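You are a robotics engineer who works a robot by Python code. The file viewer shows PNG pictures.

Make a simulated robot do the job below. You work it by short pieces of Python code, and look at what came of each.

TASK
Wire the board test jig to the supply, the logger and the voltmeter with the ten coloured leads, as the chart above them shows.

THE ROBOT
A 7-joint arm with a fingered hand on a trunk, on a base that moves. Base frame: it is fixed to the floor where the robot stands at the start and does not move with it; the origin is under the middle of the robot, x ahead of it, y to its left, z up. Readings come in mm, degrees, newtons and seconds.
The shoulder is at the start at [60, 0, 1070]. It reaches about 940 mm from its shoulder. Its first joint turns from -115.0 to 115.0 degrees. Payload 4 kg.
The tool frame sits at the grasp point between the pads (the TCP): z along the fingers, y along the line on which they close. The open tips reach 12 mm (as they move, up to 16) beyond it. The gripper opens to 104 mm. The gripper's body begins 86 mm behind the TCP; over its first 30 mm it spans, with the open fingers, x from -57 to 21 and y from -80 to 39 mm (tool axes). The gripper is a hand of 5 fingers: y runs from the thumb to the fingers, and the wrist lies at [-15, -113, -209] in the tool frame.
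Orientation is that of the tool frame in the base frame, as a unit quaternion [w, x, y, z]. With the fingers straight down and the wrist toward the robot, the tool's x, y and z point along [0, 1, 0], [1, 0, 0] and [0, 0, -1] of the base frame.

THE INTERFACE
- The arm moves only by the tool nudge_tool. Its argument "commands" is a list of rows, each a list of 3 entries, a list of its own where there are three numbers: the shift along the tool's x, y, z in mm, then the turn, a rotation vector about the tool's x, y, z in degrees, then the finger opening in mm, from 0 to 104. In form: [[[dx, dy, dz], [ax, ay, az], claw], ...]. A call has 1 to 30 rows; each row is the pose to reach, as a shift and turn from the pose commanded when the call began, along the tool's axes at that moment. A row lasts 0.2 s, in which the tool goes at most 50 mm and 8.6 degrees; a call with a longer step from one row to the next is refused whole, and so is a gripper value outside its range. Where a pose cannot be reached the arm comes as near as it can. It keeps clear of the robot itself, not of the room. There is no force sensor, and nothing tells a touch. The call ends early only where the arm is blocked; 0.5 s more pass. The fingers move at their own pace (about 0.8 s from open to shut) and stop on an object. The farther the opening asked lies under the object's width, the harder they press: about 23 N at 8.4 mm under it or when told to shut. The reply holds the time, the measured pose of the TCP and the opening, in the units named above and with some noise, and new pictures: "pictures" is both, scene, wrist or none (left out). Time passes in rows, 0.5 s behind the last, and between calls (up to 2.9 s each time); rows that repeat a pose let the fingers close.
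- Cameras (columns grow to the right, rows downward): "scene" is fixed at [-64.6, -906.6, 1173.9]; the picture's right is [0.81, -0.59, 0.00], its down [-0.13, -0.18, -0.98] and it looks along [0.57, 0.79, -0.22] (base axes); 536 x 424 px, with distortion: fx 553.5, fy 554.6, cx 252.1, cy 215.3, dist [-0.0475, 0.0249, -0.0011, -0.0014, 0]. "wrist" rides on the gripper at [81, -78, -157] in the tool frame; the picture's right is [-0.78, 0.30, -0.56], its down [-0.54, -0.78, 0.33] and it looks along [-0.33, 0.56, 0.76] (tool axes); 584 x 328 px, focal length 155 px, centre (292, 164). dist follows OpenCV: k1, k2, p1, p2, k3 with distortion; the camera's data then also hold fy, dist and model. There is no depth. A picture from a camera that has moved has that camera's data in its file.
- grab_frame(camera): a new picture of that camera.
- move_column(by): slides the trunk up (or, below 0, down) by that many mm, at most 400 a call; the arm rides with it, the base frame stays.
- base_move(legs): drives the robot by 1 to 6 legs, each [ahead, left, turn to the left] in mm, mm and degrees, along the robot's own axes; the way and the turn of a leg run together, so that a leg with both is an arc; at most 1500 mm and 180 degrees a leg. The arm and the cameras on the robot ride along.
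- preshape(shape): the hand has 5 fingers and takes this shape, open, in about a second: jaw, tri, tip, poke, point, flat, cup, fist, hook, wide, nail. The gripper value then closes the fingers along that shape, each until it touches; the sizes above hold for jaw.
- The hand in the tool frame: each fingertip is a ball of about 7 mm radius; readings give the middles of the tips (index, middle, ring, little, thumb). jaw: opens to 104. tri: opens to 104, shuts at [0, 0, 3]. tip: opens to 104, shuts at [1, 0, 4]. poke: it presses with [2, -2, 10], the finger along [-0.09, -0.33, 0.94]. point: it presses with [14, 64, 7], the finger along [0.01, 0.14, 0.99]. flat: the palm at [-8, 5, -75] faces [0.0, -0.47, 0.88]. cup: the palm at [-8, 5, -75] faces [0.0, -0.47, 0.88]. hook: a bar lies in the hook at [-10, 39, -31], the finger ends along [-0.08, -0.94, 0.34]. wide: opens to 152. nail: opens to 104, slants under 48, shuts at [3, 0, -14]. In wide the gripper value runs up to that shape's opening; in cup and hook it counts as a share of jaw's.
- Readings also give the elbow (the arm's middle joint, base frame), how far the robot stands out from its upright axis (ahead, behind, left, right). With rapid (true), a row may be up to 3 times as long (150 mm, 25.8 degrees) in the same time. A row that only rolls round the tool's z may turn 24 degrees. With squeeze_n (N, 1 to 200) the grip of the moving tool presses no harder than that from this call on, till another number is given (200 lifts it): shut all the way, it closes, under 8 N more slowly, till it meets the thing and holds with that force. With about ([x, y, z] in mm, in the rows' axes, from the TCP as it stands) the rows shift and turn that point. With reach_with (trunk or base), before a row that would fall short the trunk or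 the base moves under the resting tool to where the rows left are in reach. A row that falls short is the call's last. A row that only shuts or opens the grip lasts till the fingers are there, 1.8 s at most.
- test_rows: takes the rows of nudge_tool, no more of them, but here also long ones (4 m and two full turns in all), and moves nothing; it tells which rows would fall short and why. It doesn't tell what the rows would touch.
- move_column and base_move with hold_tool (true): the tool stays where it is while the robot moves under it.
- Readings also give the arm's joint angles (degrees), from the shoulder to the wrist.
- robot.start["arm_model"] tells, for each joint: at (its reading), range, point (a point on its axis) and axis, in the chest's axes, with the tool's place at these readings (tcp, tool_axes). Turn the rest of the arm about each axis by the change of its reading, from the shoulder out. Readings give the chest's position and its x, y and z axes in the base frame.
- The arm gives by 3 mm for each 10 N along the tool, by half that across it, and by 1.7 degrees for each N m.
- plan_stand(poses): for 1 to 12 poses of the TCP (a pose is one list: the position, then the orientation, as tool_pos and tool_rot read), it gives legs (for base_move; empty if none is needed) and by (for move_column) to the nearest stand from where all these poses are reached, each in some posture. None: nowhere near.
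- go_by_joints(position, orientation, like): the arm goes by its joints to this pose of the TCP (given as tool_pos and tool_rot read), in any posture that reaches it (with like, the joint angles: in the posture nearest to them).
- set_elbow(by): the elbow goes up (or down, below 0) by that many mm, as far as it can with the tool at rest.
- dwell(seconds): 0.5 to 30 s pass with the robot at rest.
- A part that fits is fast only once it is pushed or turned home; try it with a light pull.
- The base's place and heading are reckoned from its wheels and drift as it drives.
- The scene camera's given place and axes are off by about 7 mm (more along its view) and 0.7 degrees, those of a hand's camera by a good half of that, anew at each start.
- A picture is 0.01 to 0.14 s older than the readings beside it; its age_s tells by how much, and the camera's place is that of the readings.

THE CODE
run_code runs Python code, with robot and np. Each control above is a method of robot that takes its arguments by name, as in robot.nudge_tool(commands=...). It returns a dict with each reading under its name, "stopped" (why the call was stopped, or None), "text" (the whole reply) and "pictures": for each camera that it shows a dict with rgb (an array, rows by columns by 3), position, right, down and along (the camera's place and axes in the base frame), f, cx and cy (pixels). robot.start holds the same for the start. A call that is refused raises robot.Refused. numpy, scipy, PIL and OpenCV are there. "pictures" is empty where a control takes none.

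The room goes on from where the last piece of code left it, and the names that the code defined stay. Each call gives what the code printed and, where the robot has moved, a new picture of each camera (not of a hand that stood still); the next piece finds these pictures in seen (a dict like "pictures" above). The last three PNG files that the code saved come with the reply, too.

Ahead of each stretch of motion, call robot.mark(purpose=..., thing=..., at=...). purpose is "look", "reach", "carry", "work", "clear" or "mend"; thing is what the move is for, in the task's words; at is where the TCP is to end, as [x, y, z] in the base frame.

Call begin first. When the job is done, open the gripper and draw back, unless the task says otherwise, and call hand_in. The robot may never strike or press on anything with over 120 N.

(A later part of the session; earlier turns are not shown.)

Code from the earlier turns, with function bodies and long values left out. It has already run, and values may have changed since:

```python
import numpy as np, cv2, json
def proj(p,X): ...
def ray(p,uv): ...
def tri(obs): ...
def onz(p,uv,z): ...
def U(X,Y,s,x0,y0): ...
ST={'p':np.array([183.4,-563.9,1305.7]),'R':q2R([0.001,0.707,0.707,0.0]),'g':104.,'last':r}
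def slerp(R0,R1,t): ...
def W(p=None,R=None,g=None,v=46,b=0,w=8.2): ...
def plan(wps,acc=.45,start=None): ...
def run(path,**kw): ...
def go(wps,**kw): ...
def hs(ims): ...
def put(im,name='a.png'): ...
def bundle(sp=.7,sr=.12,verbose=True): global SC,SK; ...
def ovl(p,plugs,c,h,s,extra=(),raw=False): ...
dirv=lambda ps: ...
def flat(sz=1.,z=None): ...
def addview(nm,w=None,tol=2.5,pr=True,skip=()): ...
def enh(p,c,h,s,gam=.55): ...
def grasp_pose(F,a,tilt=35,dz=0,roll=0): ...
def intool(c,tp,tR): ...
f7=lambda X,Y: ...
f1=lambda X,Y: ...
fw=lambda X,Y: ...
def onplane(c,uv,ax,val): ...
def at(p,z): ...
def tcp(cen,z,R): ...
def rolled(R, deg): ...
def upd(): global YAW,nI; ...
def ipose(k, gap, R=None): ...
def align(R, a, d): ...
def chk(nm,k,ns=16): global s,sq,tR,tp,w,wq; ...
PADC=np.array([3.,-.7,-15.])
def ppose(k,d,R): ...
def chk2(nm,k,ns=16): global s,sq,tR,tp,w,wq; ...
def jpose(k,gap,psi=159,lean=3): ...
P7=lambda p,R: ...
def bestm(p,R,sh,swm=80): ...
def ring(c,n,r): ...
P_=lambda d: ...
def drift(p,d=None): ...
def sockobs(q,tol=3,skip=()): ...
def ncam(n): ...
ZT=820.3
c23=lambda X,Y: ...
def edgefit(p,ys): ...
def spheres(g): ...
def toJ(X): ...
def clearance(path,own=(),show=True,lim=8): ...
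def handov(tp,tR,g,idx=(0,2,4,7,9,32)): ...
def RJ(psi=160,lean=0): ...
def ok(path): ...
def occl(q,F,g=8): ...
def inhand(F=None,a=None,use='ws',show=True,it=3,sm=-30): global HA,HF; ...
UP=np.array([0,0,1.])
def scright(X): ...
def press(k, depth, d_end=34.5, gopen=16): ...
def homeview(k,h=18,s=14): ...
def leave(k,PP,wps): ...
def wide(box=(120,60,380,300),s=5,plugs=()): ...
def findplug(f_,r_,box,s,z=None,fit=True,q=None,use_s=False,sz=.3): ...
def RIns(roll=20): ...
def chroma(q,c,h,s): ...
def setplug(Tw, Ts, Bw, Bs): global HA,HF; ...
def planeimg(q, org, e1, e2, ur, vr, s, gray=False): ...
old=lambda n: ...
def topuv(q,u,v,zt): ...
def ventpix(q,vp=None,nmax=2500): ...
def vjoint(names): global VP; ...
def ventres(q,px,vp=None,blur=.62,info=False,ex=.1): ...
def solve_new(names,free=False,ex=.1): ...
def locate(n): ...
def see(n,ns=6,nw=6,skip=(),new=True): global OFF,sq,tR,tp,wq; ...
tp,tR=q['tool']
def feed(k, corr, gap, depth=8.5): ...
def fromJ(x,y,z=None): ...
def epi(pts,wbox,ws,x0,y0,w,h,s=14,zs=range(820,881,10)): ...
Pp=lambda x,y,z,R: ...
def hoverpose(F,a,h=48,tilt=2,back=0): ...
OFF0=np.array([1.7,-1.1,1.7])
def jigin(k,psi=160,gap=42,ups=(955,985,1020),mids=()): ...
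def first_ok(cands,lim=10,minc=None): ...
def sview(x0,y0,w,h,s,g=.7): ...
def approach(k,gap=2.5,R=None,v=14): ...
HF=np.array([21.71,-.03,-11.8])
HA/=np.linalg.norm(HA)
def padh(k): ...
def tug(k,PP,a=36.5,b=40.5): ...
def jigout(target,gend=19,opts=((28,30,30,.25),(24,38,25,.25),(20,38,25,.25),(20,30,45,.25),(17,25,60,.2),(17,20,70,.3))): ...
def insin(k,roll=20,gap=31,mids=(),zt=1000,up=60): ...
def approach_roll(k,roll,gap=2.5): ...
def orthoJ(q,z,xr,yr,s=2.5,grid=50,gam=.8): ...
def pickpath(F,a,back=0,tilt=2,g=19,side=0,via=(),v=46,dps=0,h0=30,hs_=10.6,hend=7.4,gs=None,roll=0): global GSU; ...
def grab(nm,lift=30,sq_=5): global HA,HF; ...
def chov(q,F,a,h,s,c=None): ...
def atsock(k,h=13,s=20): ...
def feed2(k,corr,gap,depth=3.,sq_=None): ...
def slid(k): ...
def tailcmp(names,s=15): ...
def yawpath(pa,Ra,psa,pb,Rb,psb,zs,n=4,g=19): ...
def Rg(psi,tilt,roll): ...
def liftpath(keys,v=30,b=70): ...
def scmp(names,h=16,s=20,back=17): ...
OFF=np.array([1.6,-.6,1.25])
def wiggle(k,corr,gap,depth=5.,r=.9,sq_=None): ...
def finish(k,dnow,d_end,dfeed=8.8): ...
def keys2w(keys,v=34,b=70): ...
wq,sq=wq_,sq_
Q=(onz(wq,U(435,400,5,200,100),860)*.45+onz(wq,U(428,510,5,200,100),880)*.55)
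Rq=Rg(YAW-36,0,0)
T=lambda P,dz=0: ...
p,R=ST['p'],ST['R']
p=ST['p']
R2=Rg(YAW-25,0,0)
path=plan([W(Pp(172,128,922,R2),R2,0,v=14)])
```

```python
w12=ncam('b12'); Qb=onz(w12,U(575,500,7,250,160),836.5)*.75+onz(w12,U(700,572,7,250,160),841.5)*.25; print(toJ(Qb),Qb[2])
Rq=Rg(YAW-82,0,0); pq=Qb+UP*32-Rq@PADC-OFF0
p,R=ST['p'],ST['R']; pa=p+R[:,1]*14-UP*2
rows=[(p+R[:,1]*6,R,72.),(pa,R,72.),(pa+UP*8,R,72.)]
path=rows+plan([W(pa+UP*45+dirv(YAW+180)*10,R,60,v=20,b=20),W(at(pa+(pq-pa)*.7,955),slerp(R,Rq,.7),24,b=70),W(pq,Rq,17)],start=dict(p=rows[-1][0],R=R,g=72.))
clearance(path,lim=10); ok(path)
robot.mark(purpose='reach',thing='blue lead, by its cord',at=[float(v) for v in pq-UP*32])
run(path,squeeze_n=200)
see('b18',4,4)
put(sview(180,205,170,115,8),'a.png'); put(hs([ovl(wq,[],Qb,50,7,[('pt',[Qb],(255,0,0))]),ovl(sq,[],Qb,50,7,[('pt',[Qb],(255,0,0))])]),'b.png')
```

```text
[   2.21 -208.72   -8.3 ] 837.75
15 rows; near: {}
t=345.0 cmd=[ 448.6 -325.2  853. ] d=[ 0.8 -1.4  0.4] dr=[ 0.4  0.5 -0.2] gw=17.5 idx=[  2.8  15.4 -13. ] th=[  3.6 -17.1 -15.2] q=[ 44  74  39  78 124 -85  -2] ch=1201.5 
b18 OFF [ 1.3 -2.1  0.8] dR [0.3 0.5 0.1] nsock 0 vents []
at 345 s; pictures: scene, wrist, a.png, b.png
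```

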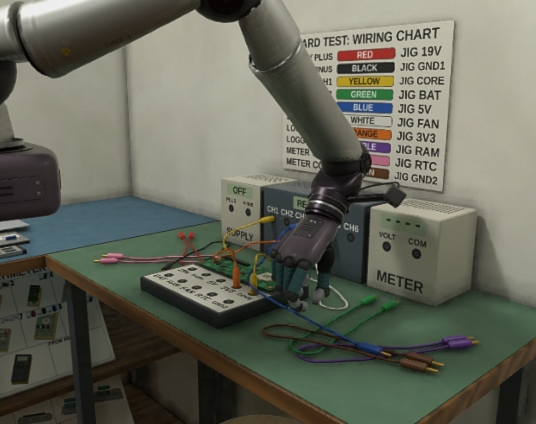

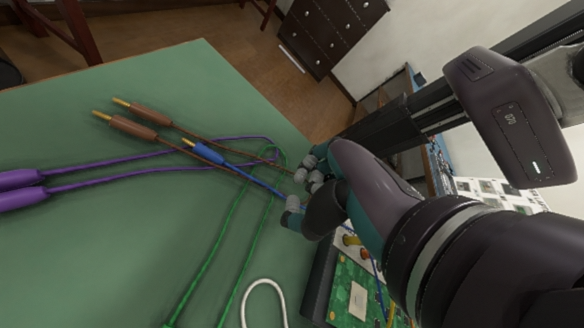

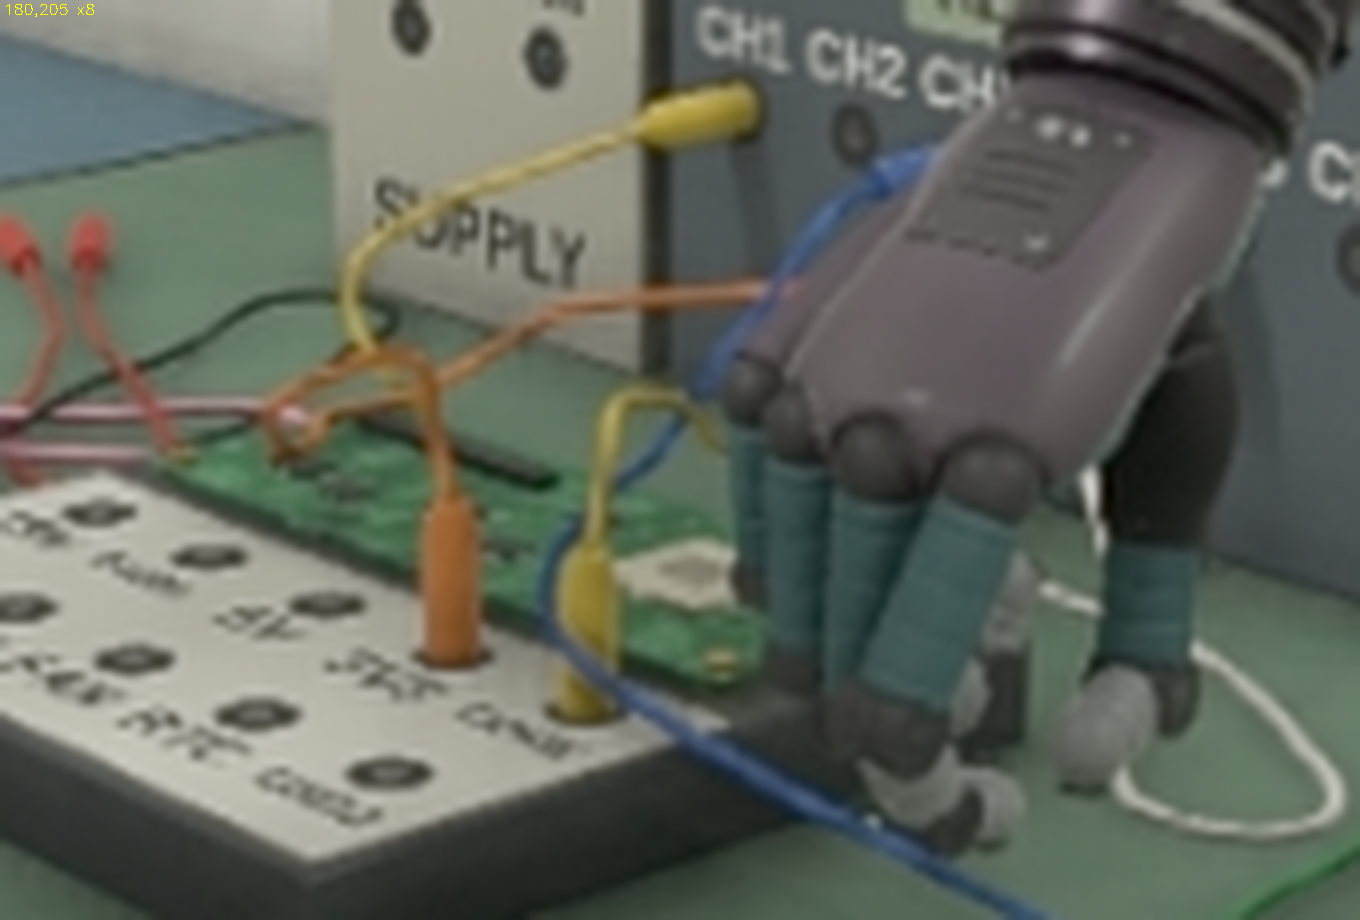

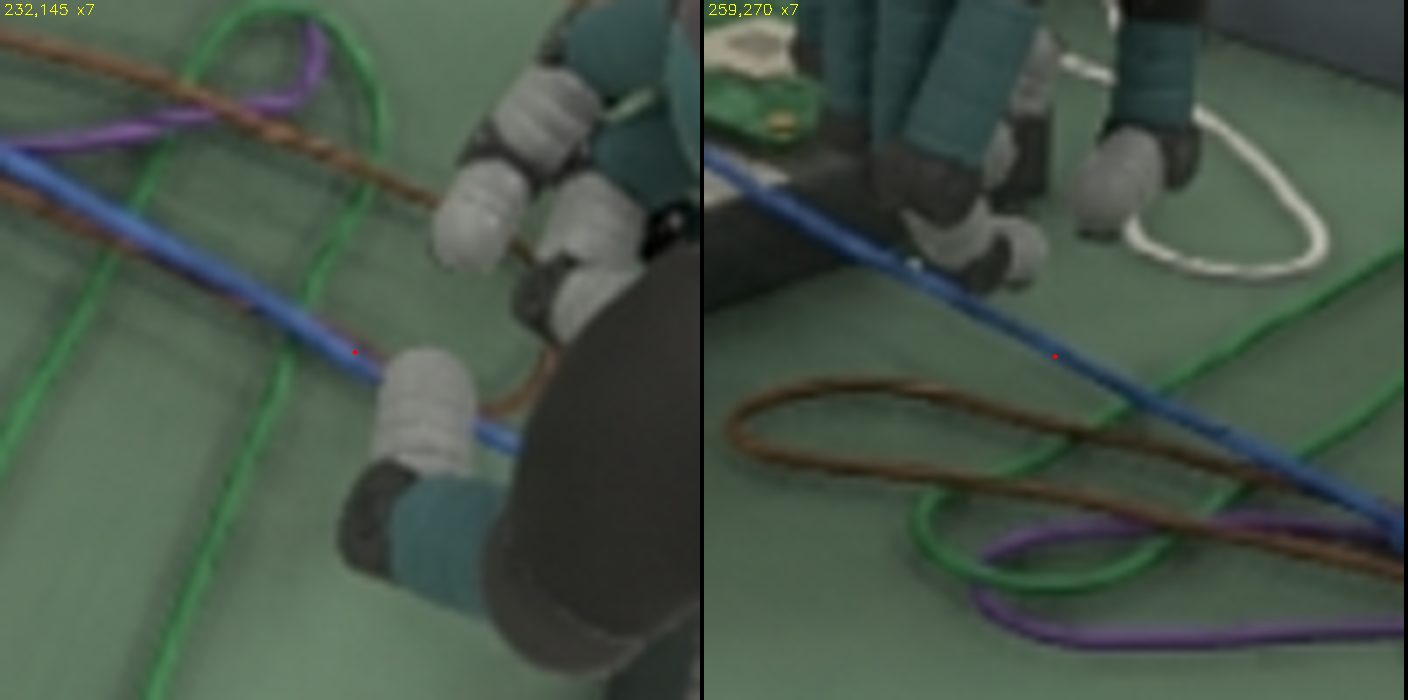

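```python
T=lambda P,dz=0:P+UP*dz-Rq@PADC-OFF
run(plan([W(T(Qb,10),Rq,16,v=14,b=3),W(T(Qb,-.8),Rq,16,v=6)]))
p=ST['p']; run([(p,Rq,0.),(p,Rq,0.)],squeeze_n=7)
R2=Rg(YAW-68,0,0)
path=plan([W(Pp(20,-195,985,Rq),Rq,0,v=24,b=60),W(Pp(85,-180,1125,R2),R2,0,v=30,b=25),W(Pp(108,-255,990,R2),R2,0,v=26)]); clearance(path,lim=12); ok(path)
robot.mark(purpose='carry',thing='blue plug, to a free spot for a grip',at=[float(v) for v in path[-1][0]])
run(path,squeeze_n=9)
see('b19',1,1)
put(sview(190,180,260,180,5.5),'a.png'); put(wide((180,100,380,300),4),'b.png')
```

```text
t=346.3 cmd=[ 449.  -324.2  821.1] d=[-1.  -0.9  1.3] dr=[ 0.4  0.4 -0.2] gw=16.4 idx=[  3.1  14.7 -12.9] th=[  3.  -16.3 -14.7] q=[ 43  78  38  76 123 -83  -2] ch=1201.5 
t=348.0 cmd=[ 449.  -324.2  821.1] d=[-1.1 -0.9  1.3] dr=[ 0.4  0.5 -0.2] gw=0.0 idx=[  5.6  -0.4 -15.7] th=[  2.4  -8.2 -15.5] q=[ 43  78  38  76 123 -83  -2] ch=1201.5 
18 rows; near: {}
t=352.4 cmd=[ 558.3 -360.   974.2] d=[1.1 0.2 1.8] dr=[-0.2  0.4  0. ] gw=0.0 idx=[  5.9   2.5 -14. ] th=[  2.6  -7.9 -15.5] q=[  35   70   40   55  122 -100  -26] ch=1202.8 
b19 OFF [ 1.9 -1.2  1.5] dR [-0.2  0.4  0.2] nsock 2 vents []
at 352 s; pictures: scene, wrist, a.png, b.png
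```

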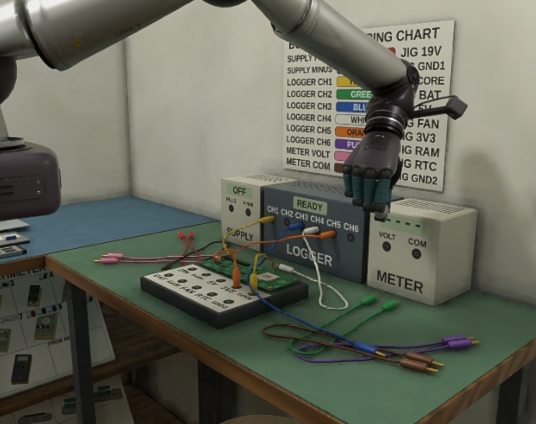

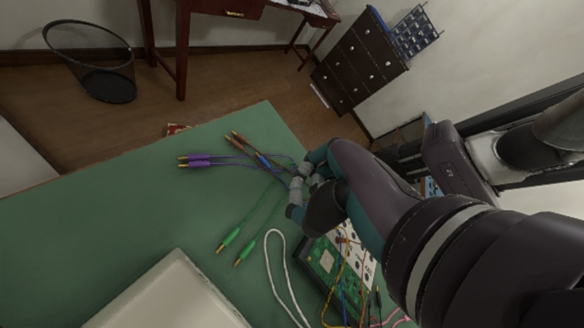

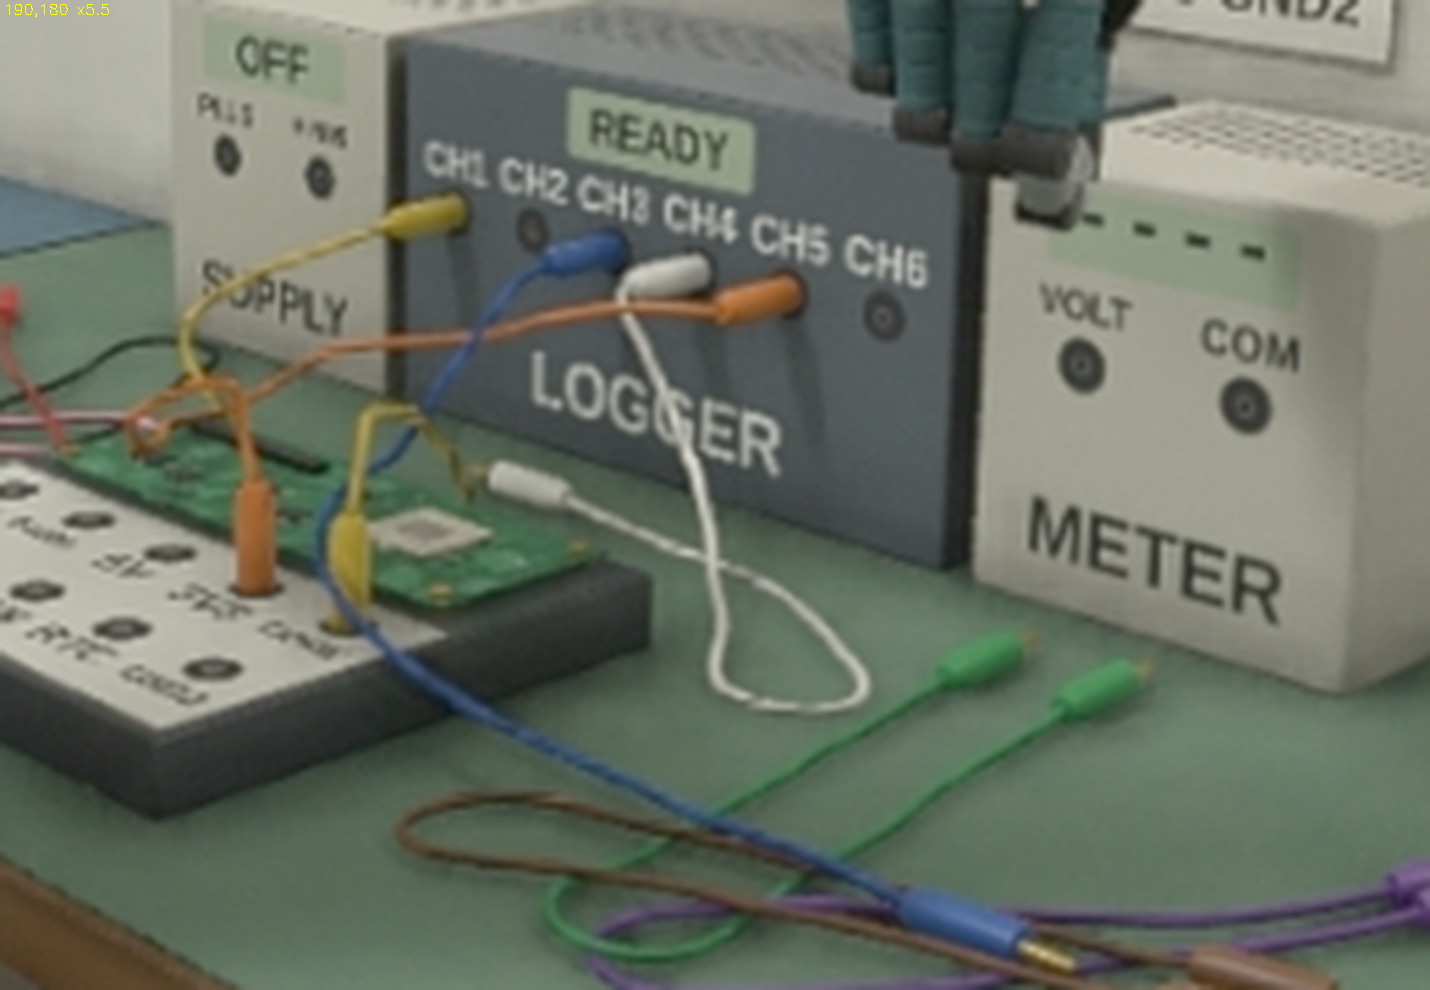

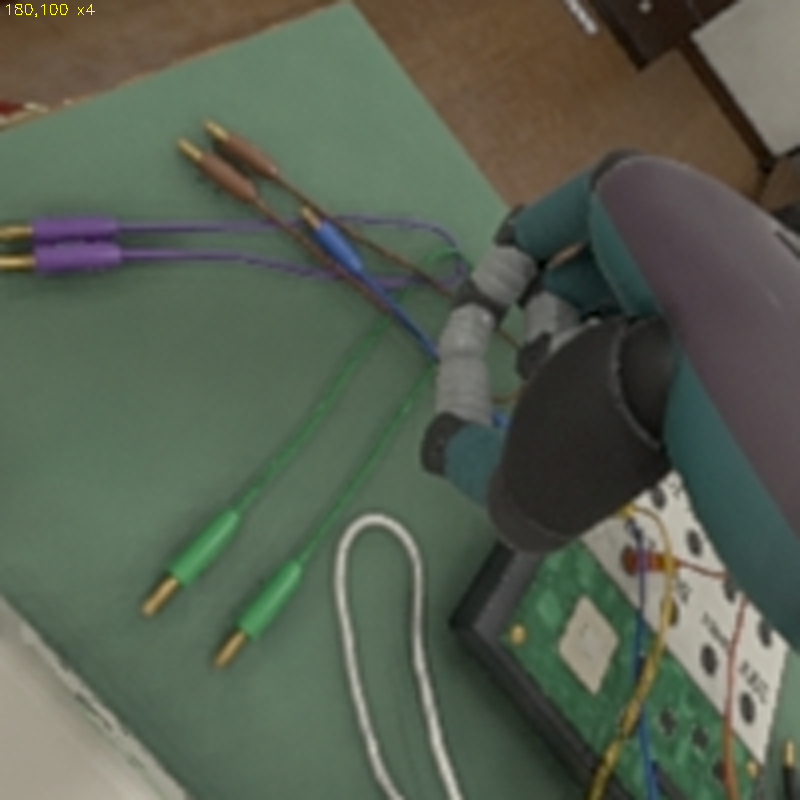

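```python
def onplane(q,u,A,B):
    d=ray(q,u); nrm=np.cross(B-A,UP); return q['position']+d*((A-q['position'])@nrm)/(d@nrm)
A=fromJ(9,-286,828); B=fromJ(-9,-88,850)
for px in ((400,665),(480,715),(560,750),(680,805)): X=onplane(sq,U(*px,5.5,190,180),A,B); print(toJ(X)[:2].round(0),X[2].round(1))
Qb=onplane(sq,U(540,742,5.5,190,180),A,B)
Rq=Rg(YAW-85,-22,0); pq=Qb+UP*26-Rq@PADC-OFF0; p,R=ST['p'],ST['R']
path=plan([W(pq+UP*25,slerp(R,Rq,.9),20,b=20),W(pq,Rq,20,v=20)]); clearance(path+[(pq-UP*34,Rq,20.)],lim=12); ok(path)
robot.mark(purpose='mend',thing='blue lead, by its cord',at=[float(v) for v in pq-UP*32])
run(path,squeeze_n=200)
see('b20',5,4)
put(hs([ovl(wq,[],Qb,40,9,[('pt',[Qb],(255,0,0))]),ovl(sq,[],Qb,40,9,[('pt',[Qb],(255,0,0))])]),'b.png')
```

```text
[  -6. -116.] 844.4
[  -4. -146.] 837.6
[  -1. -176.] 835.5
[   3. -217.] 831.8
8 rows; near: {'bench': (-3.3, 7, (1, -36, -13))}
t=354.4 cmd=[ 439.8 -280.2  847.3] d=[-0.2 -0.8  0.8] dr=[-0.1  0.2 -0.2] gw=20.3 idx=[  2.8  17.7 -14.1] th=[  3.1 -18.3 -14.8] q=[ 48  79  43  71 137 -91 -16] ch=1202.8 
b20 OFF [ 0.8 -1.4  1.7] dR [-0.   0.3 -0.1] nsock 1 vents []
at 354 s; pictures: scene, wrist, b.png
```

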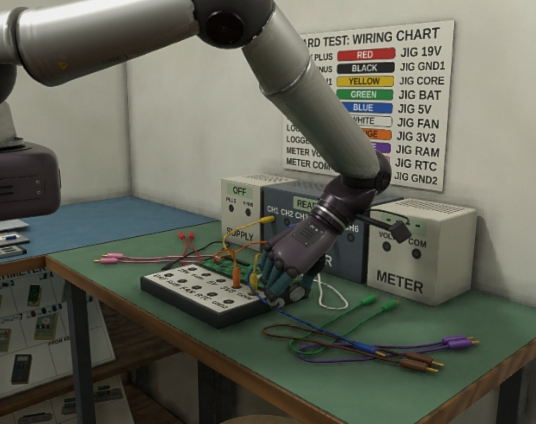

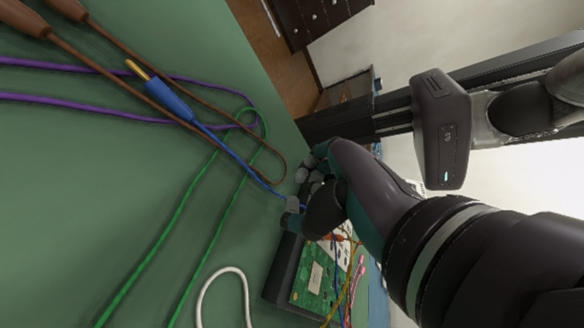

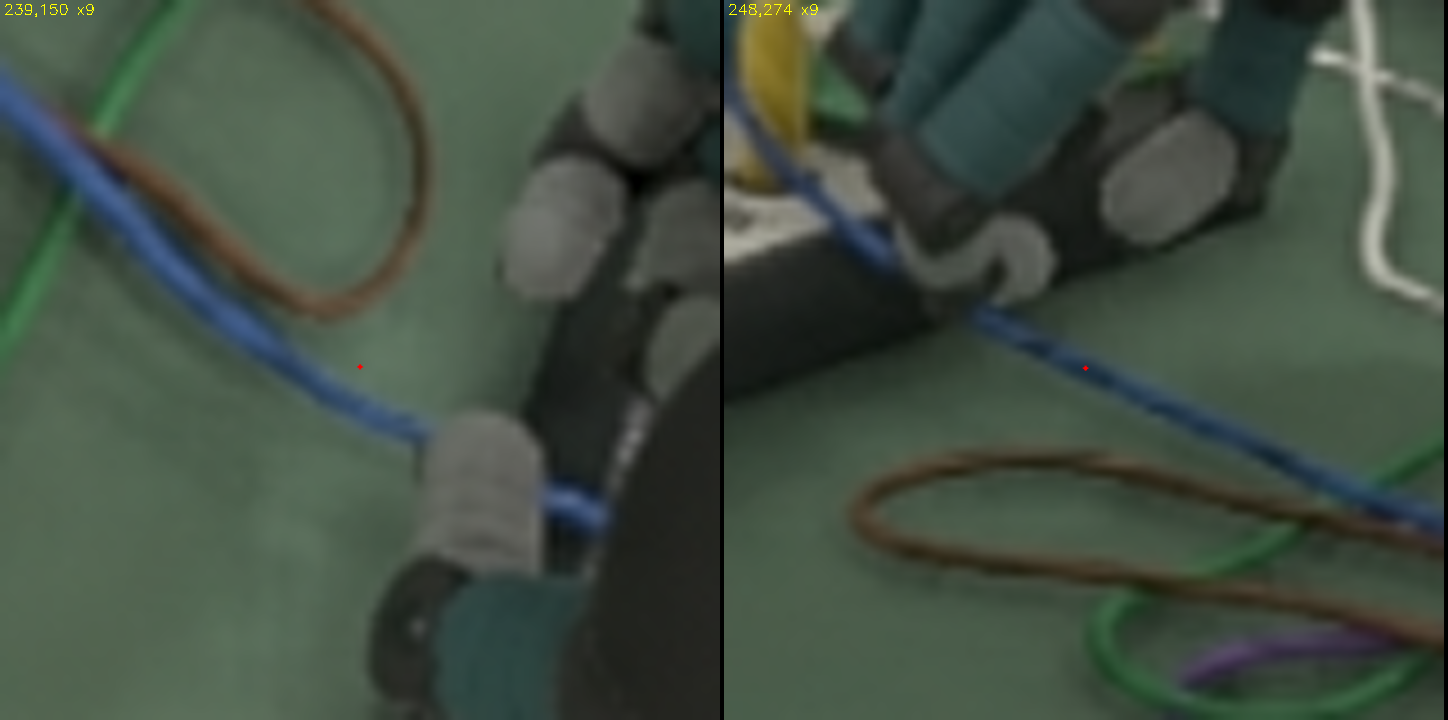

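```python
def cordpt(uw,sline,zr=(820,900)):
    best=None; L=np.array(sline)
    for z in np.arange(zr[0],zr[1],.2):
        X=onz(wq,uw,z); v=proj(sq,X)[0]
        for i in range(len(L)-1):
            d=L[i+1]-L[i]; t=np.clip((v-L[i])@d/(d@d),0,1); e=np.linalg.norm(v-L[i]-t*d)
            if best is None or e<best[0]: best=(e,X)
    return best[1],round(best[0],2)
sl=[U(x-724,y,9,248,274) for x,y in ((800,180),(885,262),(980,318),(1085,368),(1280,455),(1400,505))]
for px in ((180,275),(280,360),(350,403),(425,437),(570,505)):
    X,e=cordpt(U(*px,9,239,150),sl); print(toJ(X)[:2].round(1),X[2].round(1),e)
for px in ((320,310),(400,265),(425,170)): print('brown',toJ(onz(wq,U(*px,9,239,150),823))[:2].round(0))
```

```text
[   5.8 -199.4] 830.4 0.03
[   4.5 -178.9] 831.6 0.07
[   2.1 -165.1] 833.4 0.05
[  -1.5 -151. ] 836.4 0.0
[  -7.7 -122.3] 844.6 0.06
brown [ -12. -169.]
brown [ -30. -158.]
brown [ -47. -162.]
at 354 s; pictures: none, as the robot has not moved
```

```python
Rq=Rg(YAW-80,-22,0); T=lambda x,y,z:fromJ(x,y,z)-Rq@PADC-OFF
path=plan([W(T(-1.5,-150,845),Rq,18,v=14,b=4),W(T(-1.5,-150,830.8),Rq,18,v=7)]); clearance(path,lim=8); run(path)
p=ST['p']; run([(p,Rq,0.),(p,Rq,0.)],squeeze_n=7)
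go([W(p+UP*45,Rq,0,v=15)])
see('b21',2,2)
put(hs([wide((200,110,350,260),5),sview(230,250,170,120,6)]))
```

```text
5 rows; near: {'bench': (-0.1, 4, (1, -35, -13))}
t=355.8 cmd=[ 438.3 -261.8  816.3] d=[ 0.8 -1.   1.8] dr=[-0.   0.5 -0.3] gw=19.0 idx=[  2.8  17.7 -14.1] th=[  3.4 -16.8 -15. ] q=[ 45  82  42  71 134 -89 -17] ch=1202.8 
t=357.6 cmd=[ 438.3 -261.8  816.3] d=[ 0.9 -1.1  1.8] dr=[ 0.1  0.4 -0.4] gw=0.2 idx=[  5.2   3.6 -13.5] th=[  1.2  -4.4 -13.7] q=[ 45  82  42  71 134 -89 -17] ch=1202.8 
t=359.0 cmd=[ 438.3 -261.8  861.3] d=[ 1.5 -1.7  0.9] dr=[ 0.1  0.4 -0.5] gw=0.2 idx=[  7.    3.3 -13.2] th=[  2.2  -5.7 -15.2] q=[ 47  77  44  75 136 -92 -16] ch=1202.8 
b21 OFF [ 1.8 -1.9  1.8] dR [ 0.1  0.5 -0.1] nsock 1 vents []
at 360 s; pictures: scene, wrist, a.png
```

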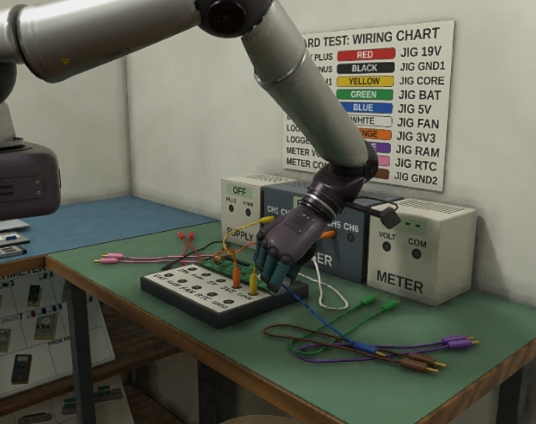

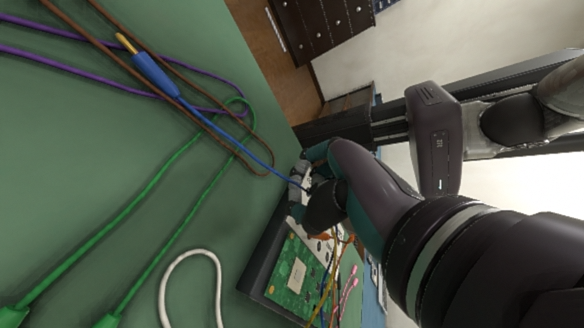

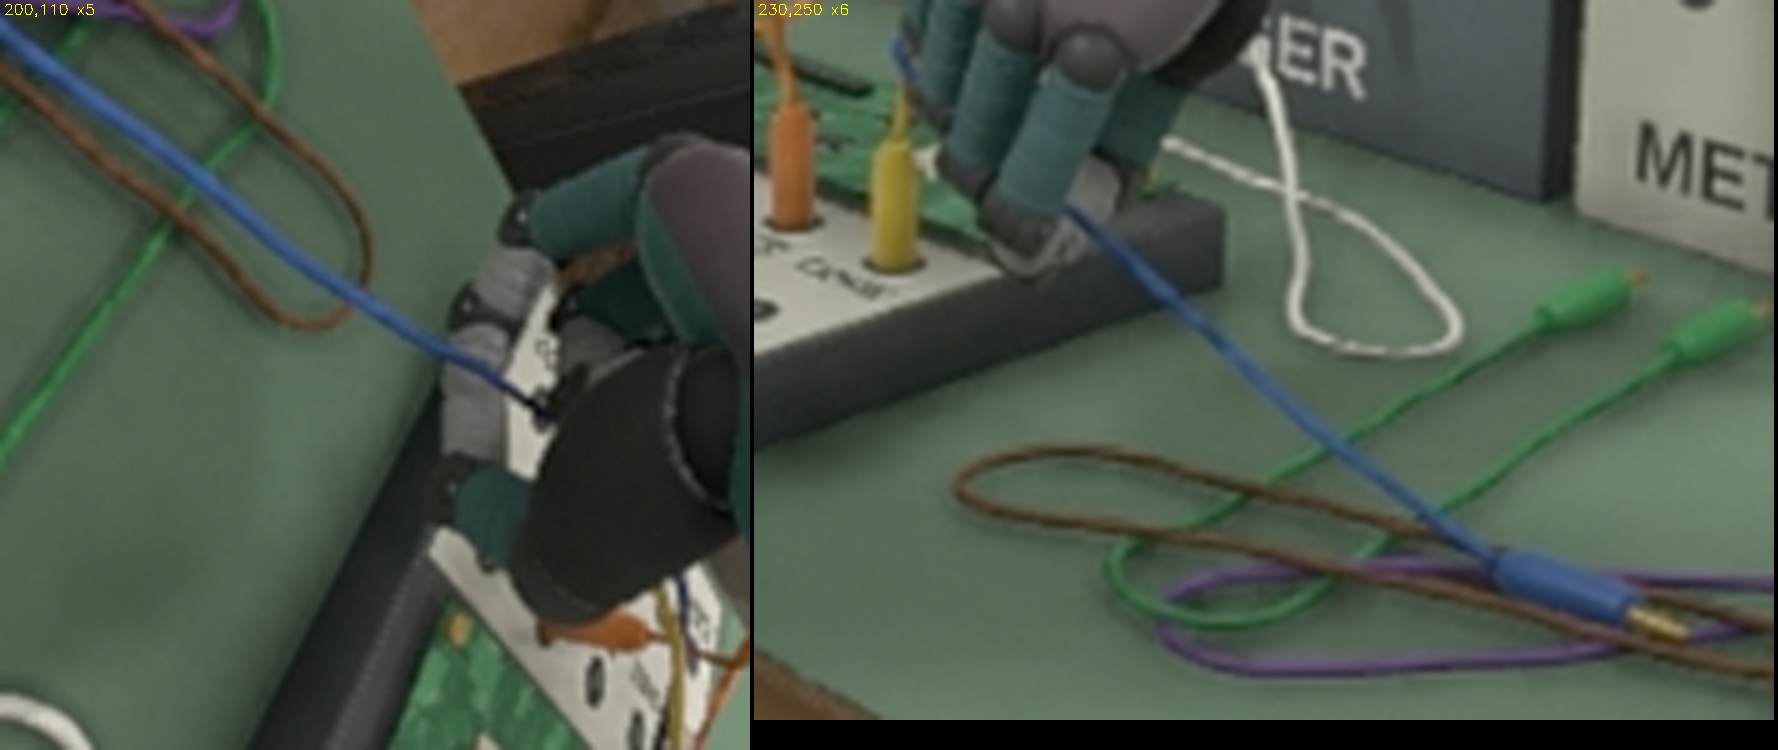

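```python
R2=Rg(YAW-70,-15,0)
path=plan([W(Pp(25,-150,1000,Rq),Rq,0,v=24,b=55),W(Pp(95,-165,1085,R2),R2,0,v=28,b=35),W(Pp(110,-250,1035,R2),R2,0,v=22)]); clearance(path,lim=12); ok(path)
robot.mark(purpose='carry',thing='blue plug, to a free spot for a grip',at=[float(v) for v in path[-1][0]])
run(path,squeeze_n=9)
see('b22',1,1)
put(sview(190,160,260,200,5),'a.png'); put(wide((160,100,380,300),4),'b.png')
```

```text
15 rows; near: {}
t=363.0 cmd=[ 557.8 -351.6 1019.5] d=[-0.1 -0.7  2.4] dr=[ 0.1  0.4 -0.4] gw=0.2 idx=[  5.6   1.7 -13.2] th=[  2.6  -4.7 -14.9] q=[  34   73   42   39  129 -116  -40] ch=1203.1 
b22 OFF [ 1.8 -1.1  1.8] dR [-0.   0.5 -0.3] nsock 1 vents [(2, 164, -40, 0.6)]
at 364 s; pictures: scene, wrist, a.png, b.png
```

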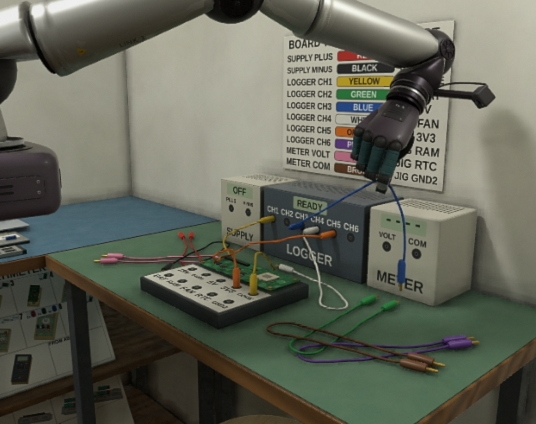

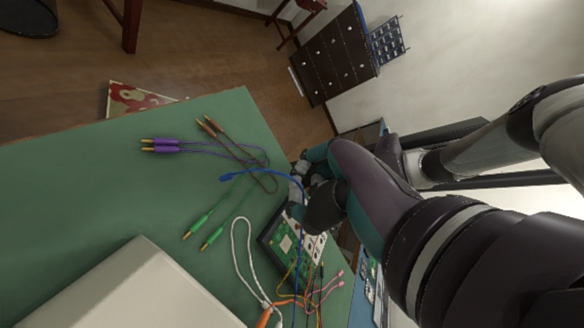

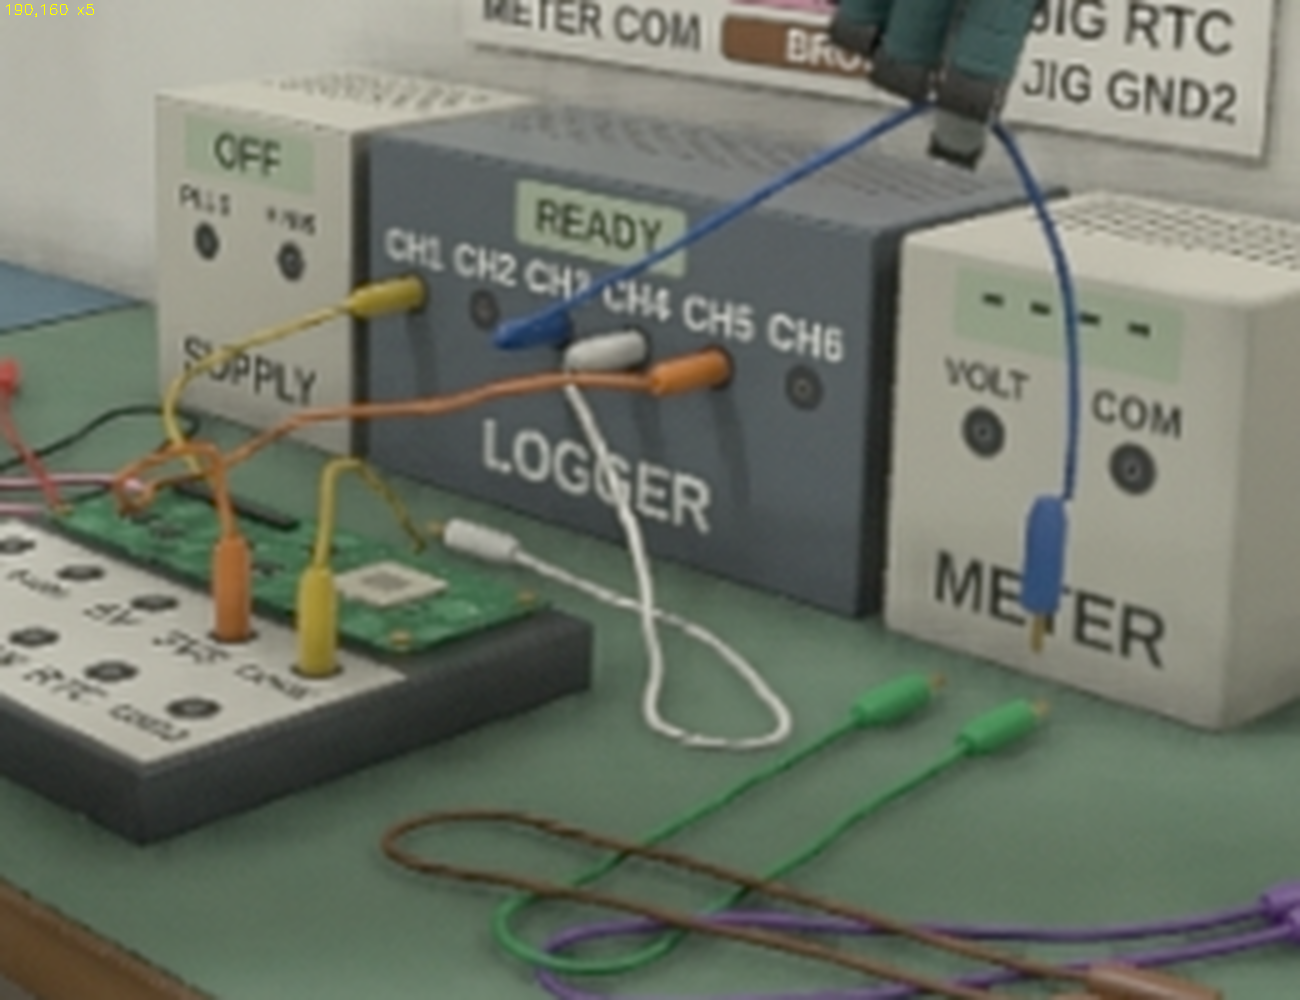

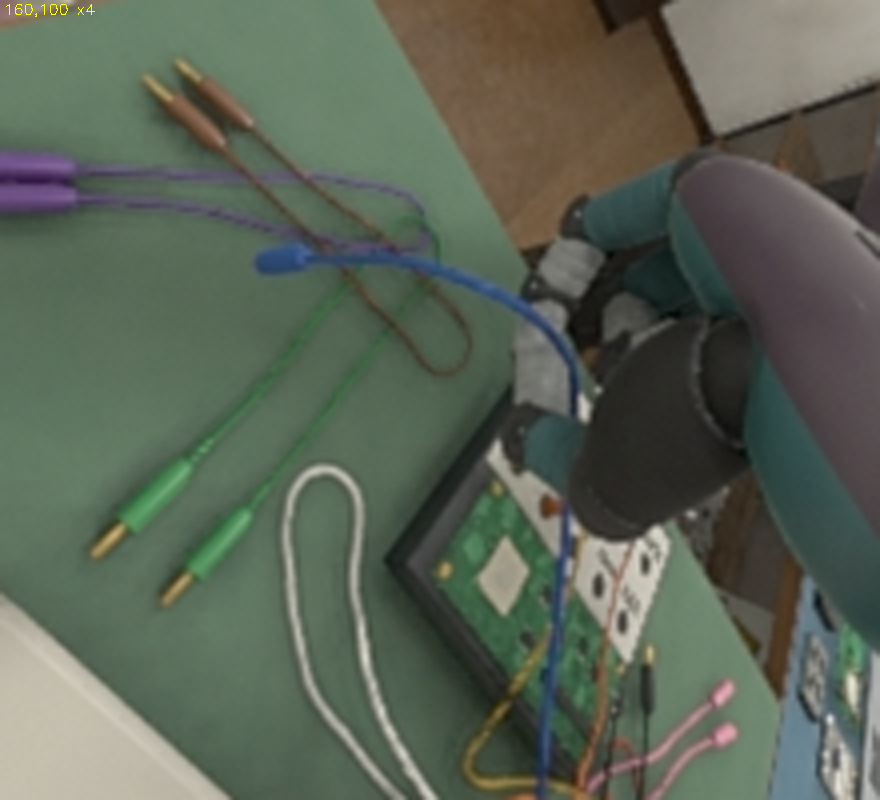

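```python
Tt,e=tri([(wq,U(275,261,4,160,100)),(sq,U(1043,590,5,190,160))]); pad=tp+tR@PADC; off=toJ(Tt)-toJ(pad)+[0,0,-20]; print(off,e)
zt=ZT-off[2]
path=plan([W(Pp(116,-268,zt+2,R2),R2,0,v=14,b=8),W(Pp(74,-168,868,R2),R2,0,v=20)]); ok(path); clearance(path,lim=12)
run(path)
see('b23',2,3)
put(hs([sview(260,240,200,130,4.5),wide((130,80,350,260),4)]),'a.png')
```

```text
[ -18.52  -51.67 -147.69] [array([0.81, 0.34]), array([0.91, 0.41])]
14 rows; near: {}
t=368.7 cmd=[ 513.7 -274.4  852.5] d=[ 1.5 -1.8  1.7] dr=[ 0.1  0.4 -0.5] gw=0.2 idx=[  5.6   1.7 -13.2] th=[  2.6  -4.7 -14.9] q=[ 34  81  40  58 130 -96 -24] ch=1203.2 
b23 OFF [ 1.5 -1.8  2.1] dR [ 0.1  0.4 -0.3] nsock 1 vents []
at 371 s; pictures: scene, wrist, a.png
```

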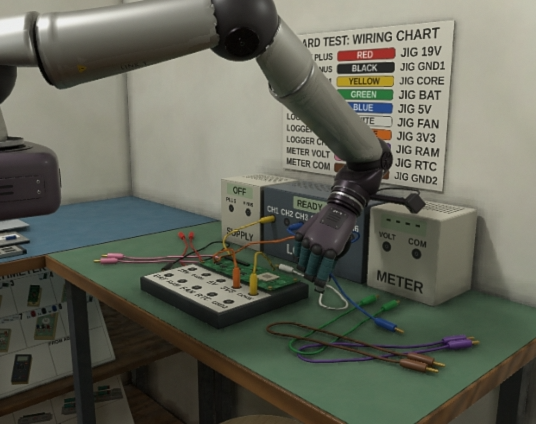

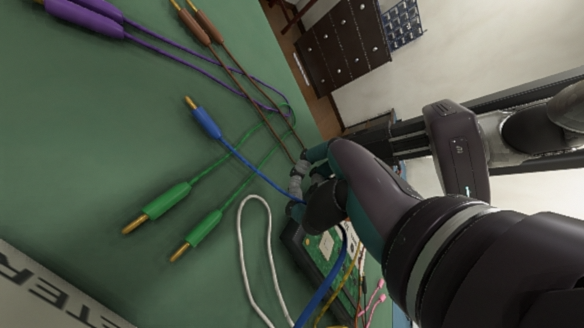

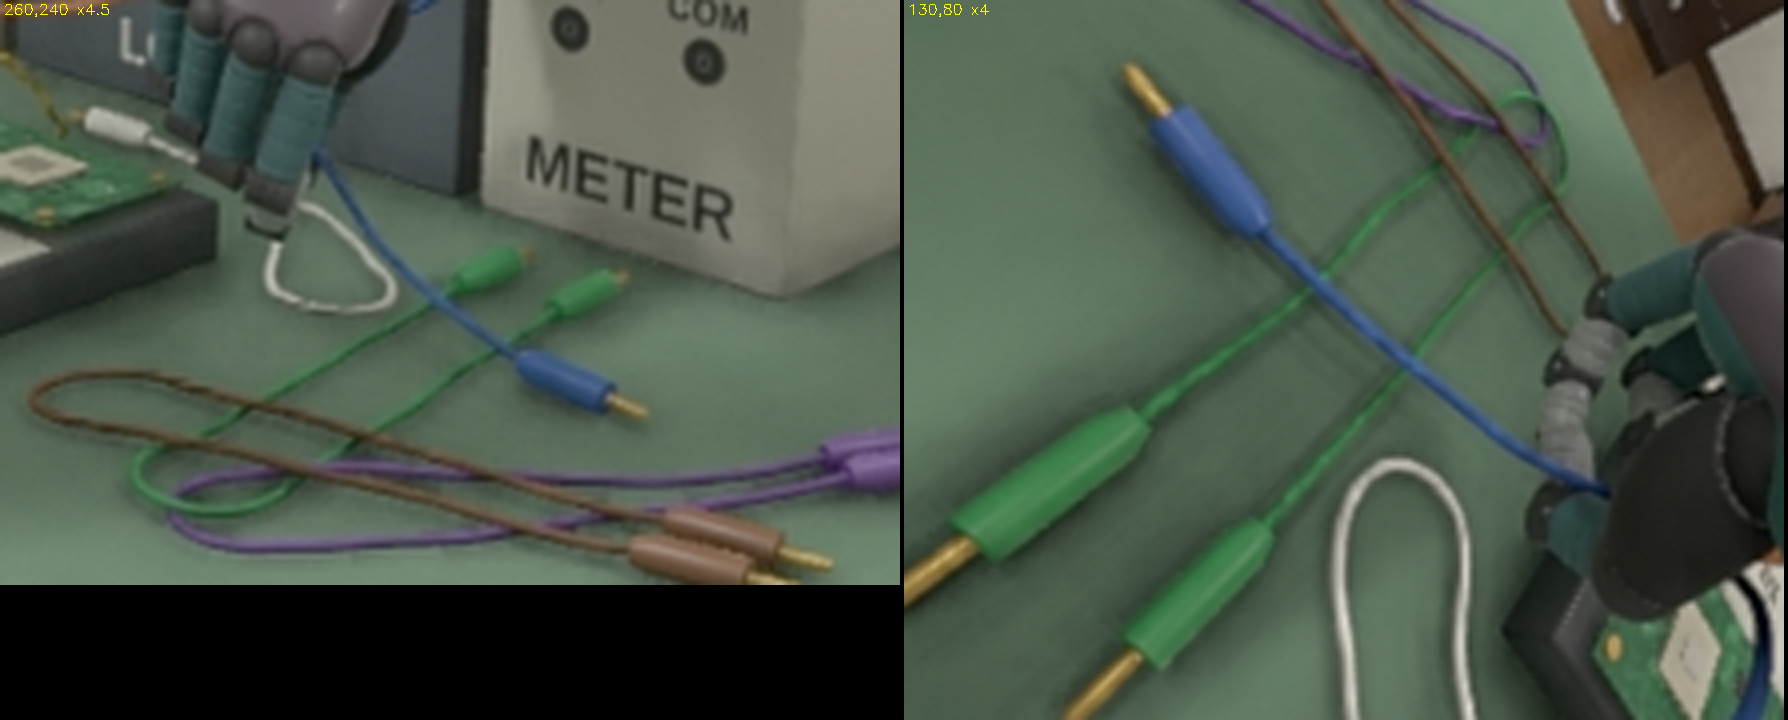

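```python
Fb,ab=findplug((1170-904,112),(1265-904,232),(130,80),4,use_s=True); print(toJ(Fb))
ph,Rh=hoverpose(Fb,ab,h=40); p,R=ST['p'],ST['R']; pa=p-R[:,1]*10
rows=[(p-R[:,1]*4,R,80.),(pa,R,80.),(pa+UP*8,R,80.)]
path=rows+plan([W(pa+UP*42+(ph-pa)*[.25,.25,0],slerp(R,Rh,.3),70,v=20,b=25),W(ph+UP*18,Rh,24,v=25,b=12),W(ph,Rh,19,v=14)],start=dict(p=rows[-1][0],R=R,g=80.))
clearance(path,lim=10); ok(path)
robot.mark(purpose='reach',thing='blue lead, second plug',at=[float(v) for v in ph])
run(path,squeeze_n=200)
see('b24',4,4)
put(hs([ovl(wq,[(Fb,ab)],Fb-10*ab,36,10),ovl(sq,[(Fb,ab)],Fb-10*ab,36,10)]))
```

```text
F [ 553.68 -405.51  826.48] hd -81.4 az -0.092 [6.0, 6.5]
[  95.93 -295.09  -19.57]
11 rows; near: {}
t=375.6 cmd=[ 548.2 -382.7  843.6] d=[-0.5 -0.4  0.9] dr=[ 0.1  0.4 -0.3] gw=23.1 idx=[  2.4  18.8 -12.4] th=[  2.2 -20.2 -14.1] q=[ 33  87  34  39 128 -97 -15] ch=1203.2 
b24 OFF [ 0.3 -0.7  0.7] dR [ 0.1  0.5 -0. ] nsock 0 vents []
at 376 s; pictures: scene, wrist, a.png
```

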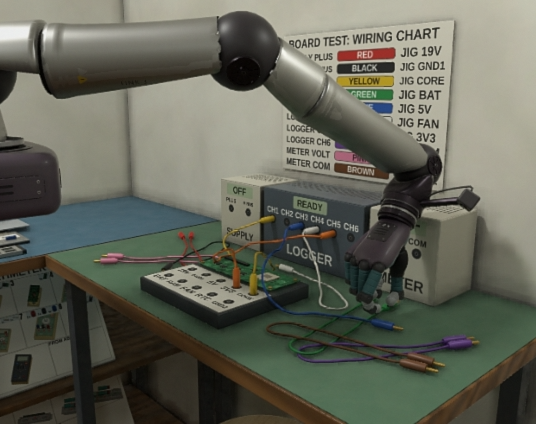

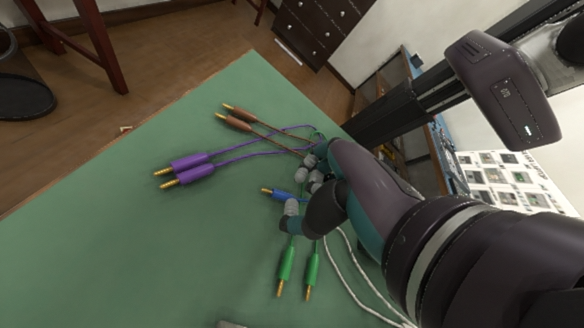

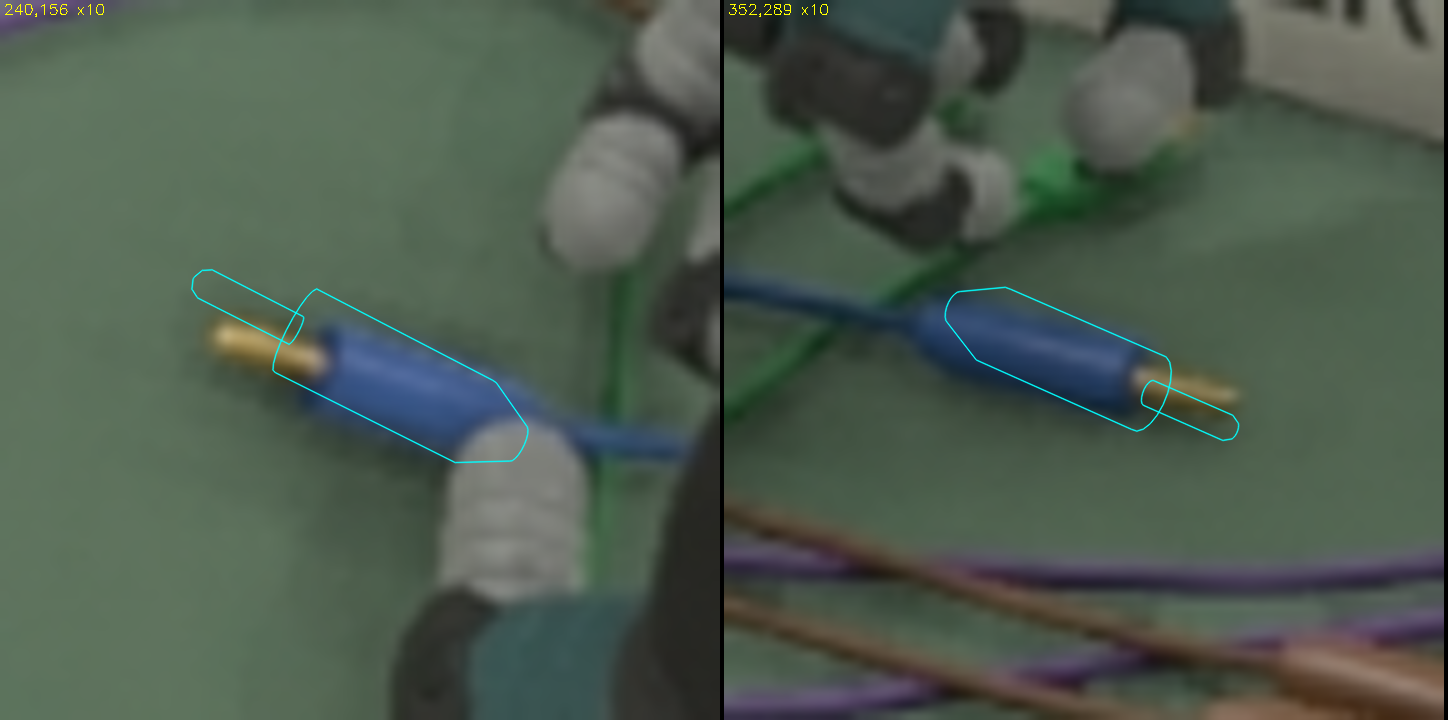

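```python
Fb,ab=findplug((320,365),(555,428),(240,156),10,use_s=True); print(toJ(Fb))
path=pickpath(Fb,ab,h0=22,hend=7.4,gs=20.5,roll=-2); ok(path); clearance(path,lim=12)
robot.mark(purpose='reach',thing='blue lead, second plug',at=[float(v) for v in path[-1][0]])
run(path)
robot.mark(purpose='carry',thing='blue plug to jig 5V',at=[float(v) for v in SK['5V']+UP*20])
grab('b25')
F,a=inhand(); print('at pads',HF+HA*(3-HF[0])/HA[0]); put(sview(190,205,210,135,6),'b.png')
```

```text
F [ 555.77 -400.27  826.33] hd -69.1 az -0.02 [7.7, 5.8]
[  98.54 -290.09  -19.72]
6 rows; near: {'bench': (-2.9, 5, (1, -35, -13))}
t=377.2 cmd=[ 547.3 -378.6  811.9] d=[-0.3 -0.4  2.5] dr=[ 0.1  0.1 -0.2] gw=18.7 idx=[  3.2  16.8 -14.1] th=[  1.8 -17.4 -15. ] q=[ 34  86  34  48 122 -87 -19] ch=1203.3 
t=378.7 cmd=[ 547.3 -378.6  811.9] d=[-0.1 -2.4  1.3] dr=[ 0.1  0.1 -0.1] gw=9.0 idx=[  4.1  10.  -14.1] th=[  3.  -12.8 -15.4] q=[ 34  86  34  48 122 -87 -19] ch=1203.2 
t=380.1 cmd=[ 547.3 -378.6  841.9] d=[-0.9 -0.5  0.1] dr=[ 0.1  0.1 -0.1] gw=7.5 idx=[  2.5  10.9 -13.7] th=[  3.3 -12.8 -15. ] q=[ 35  82  34  51 122 -89 -19] ch=1203.2 
b25 OFF [ 0.7 -0.5  0.7] dR [0.  0.2 0.2] nsock 0 vents []
HF [ 23.86  -2.11 -12.32] HA [ 1.   -0.06  0.04] tip [ 38.82  -3.02 -11.66] sd [0.17 0.16 0.22 0.28 0.39] [9.2, 6.2]
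at pads [  3.    -0.85 -13.24]
at 380 s; pictures: scene, wrist, a.png, b.png
```

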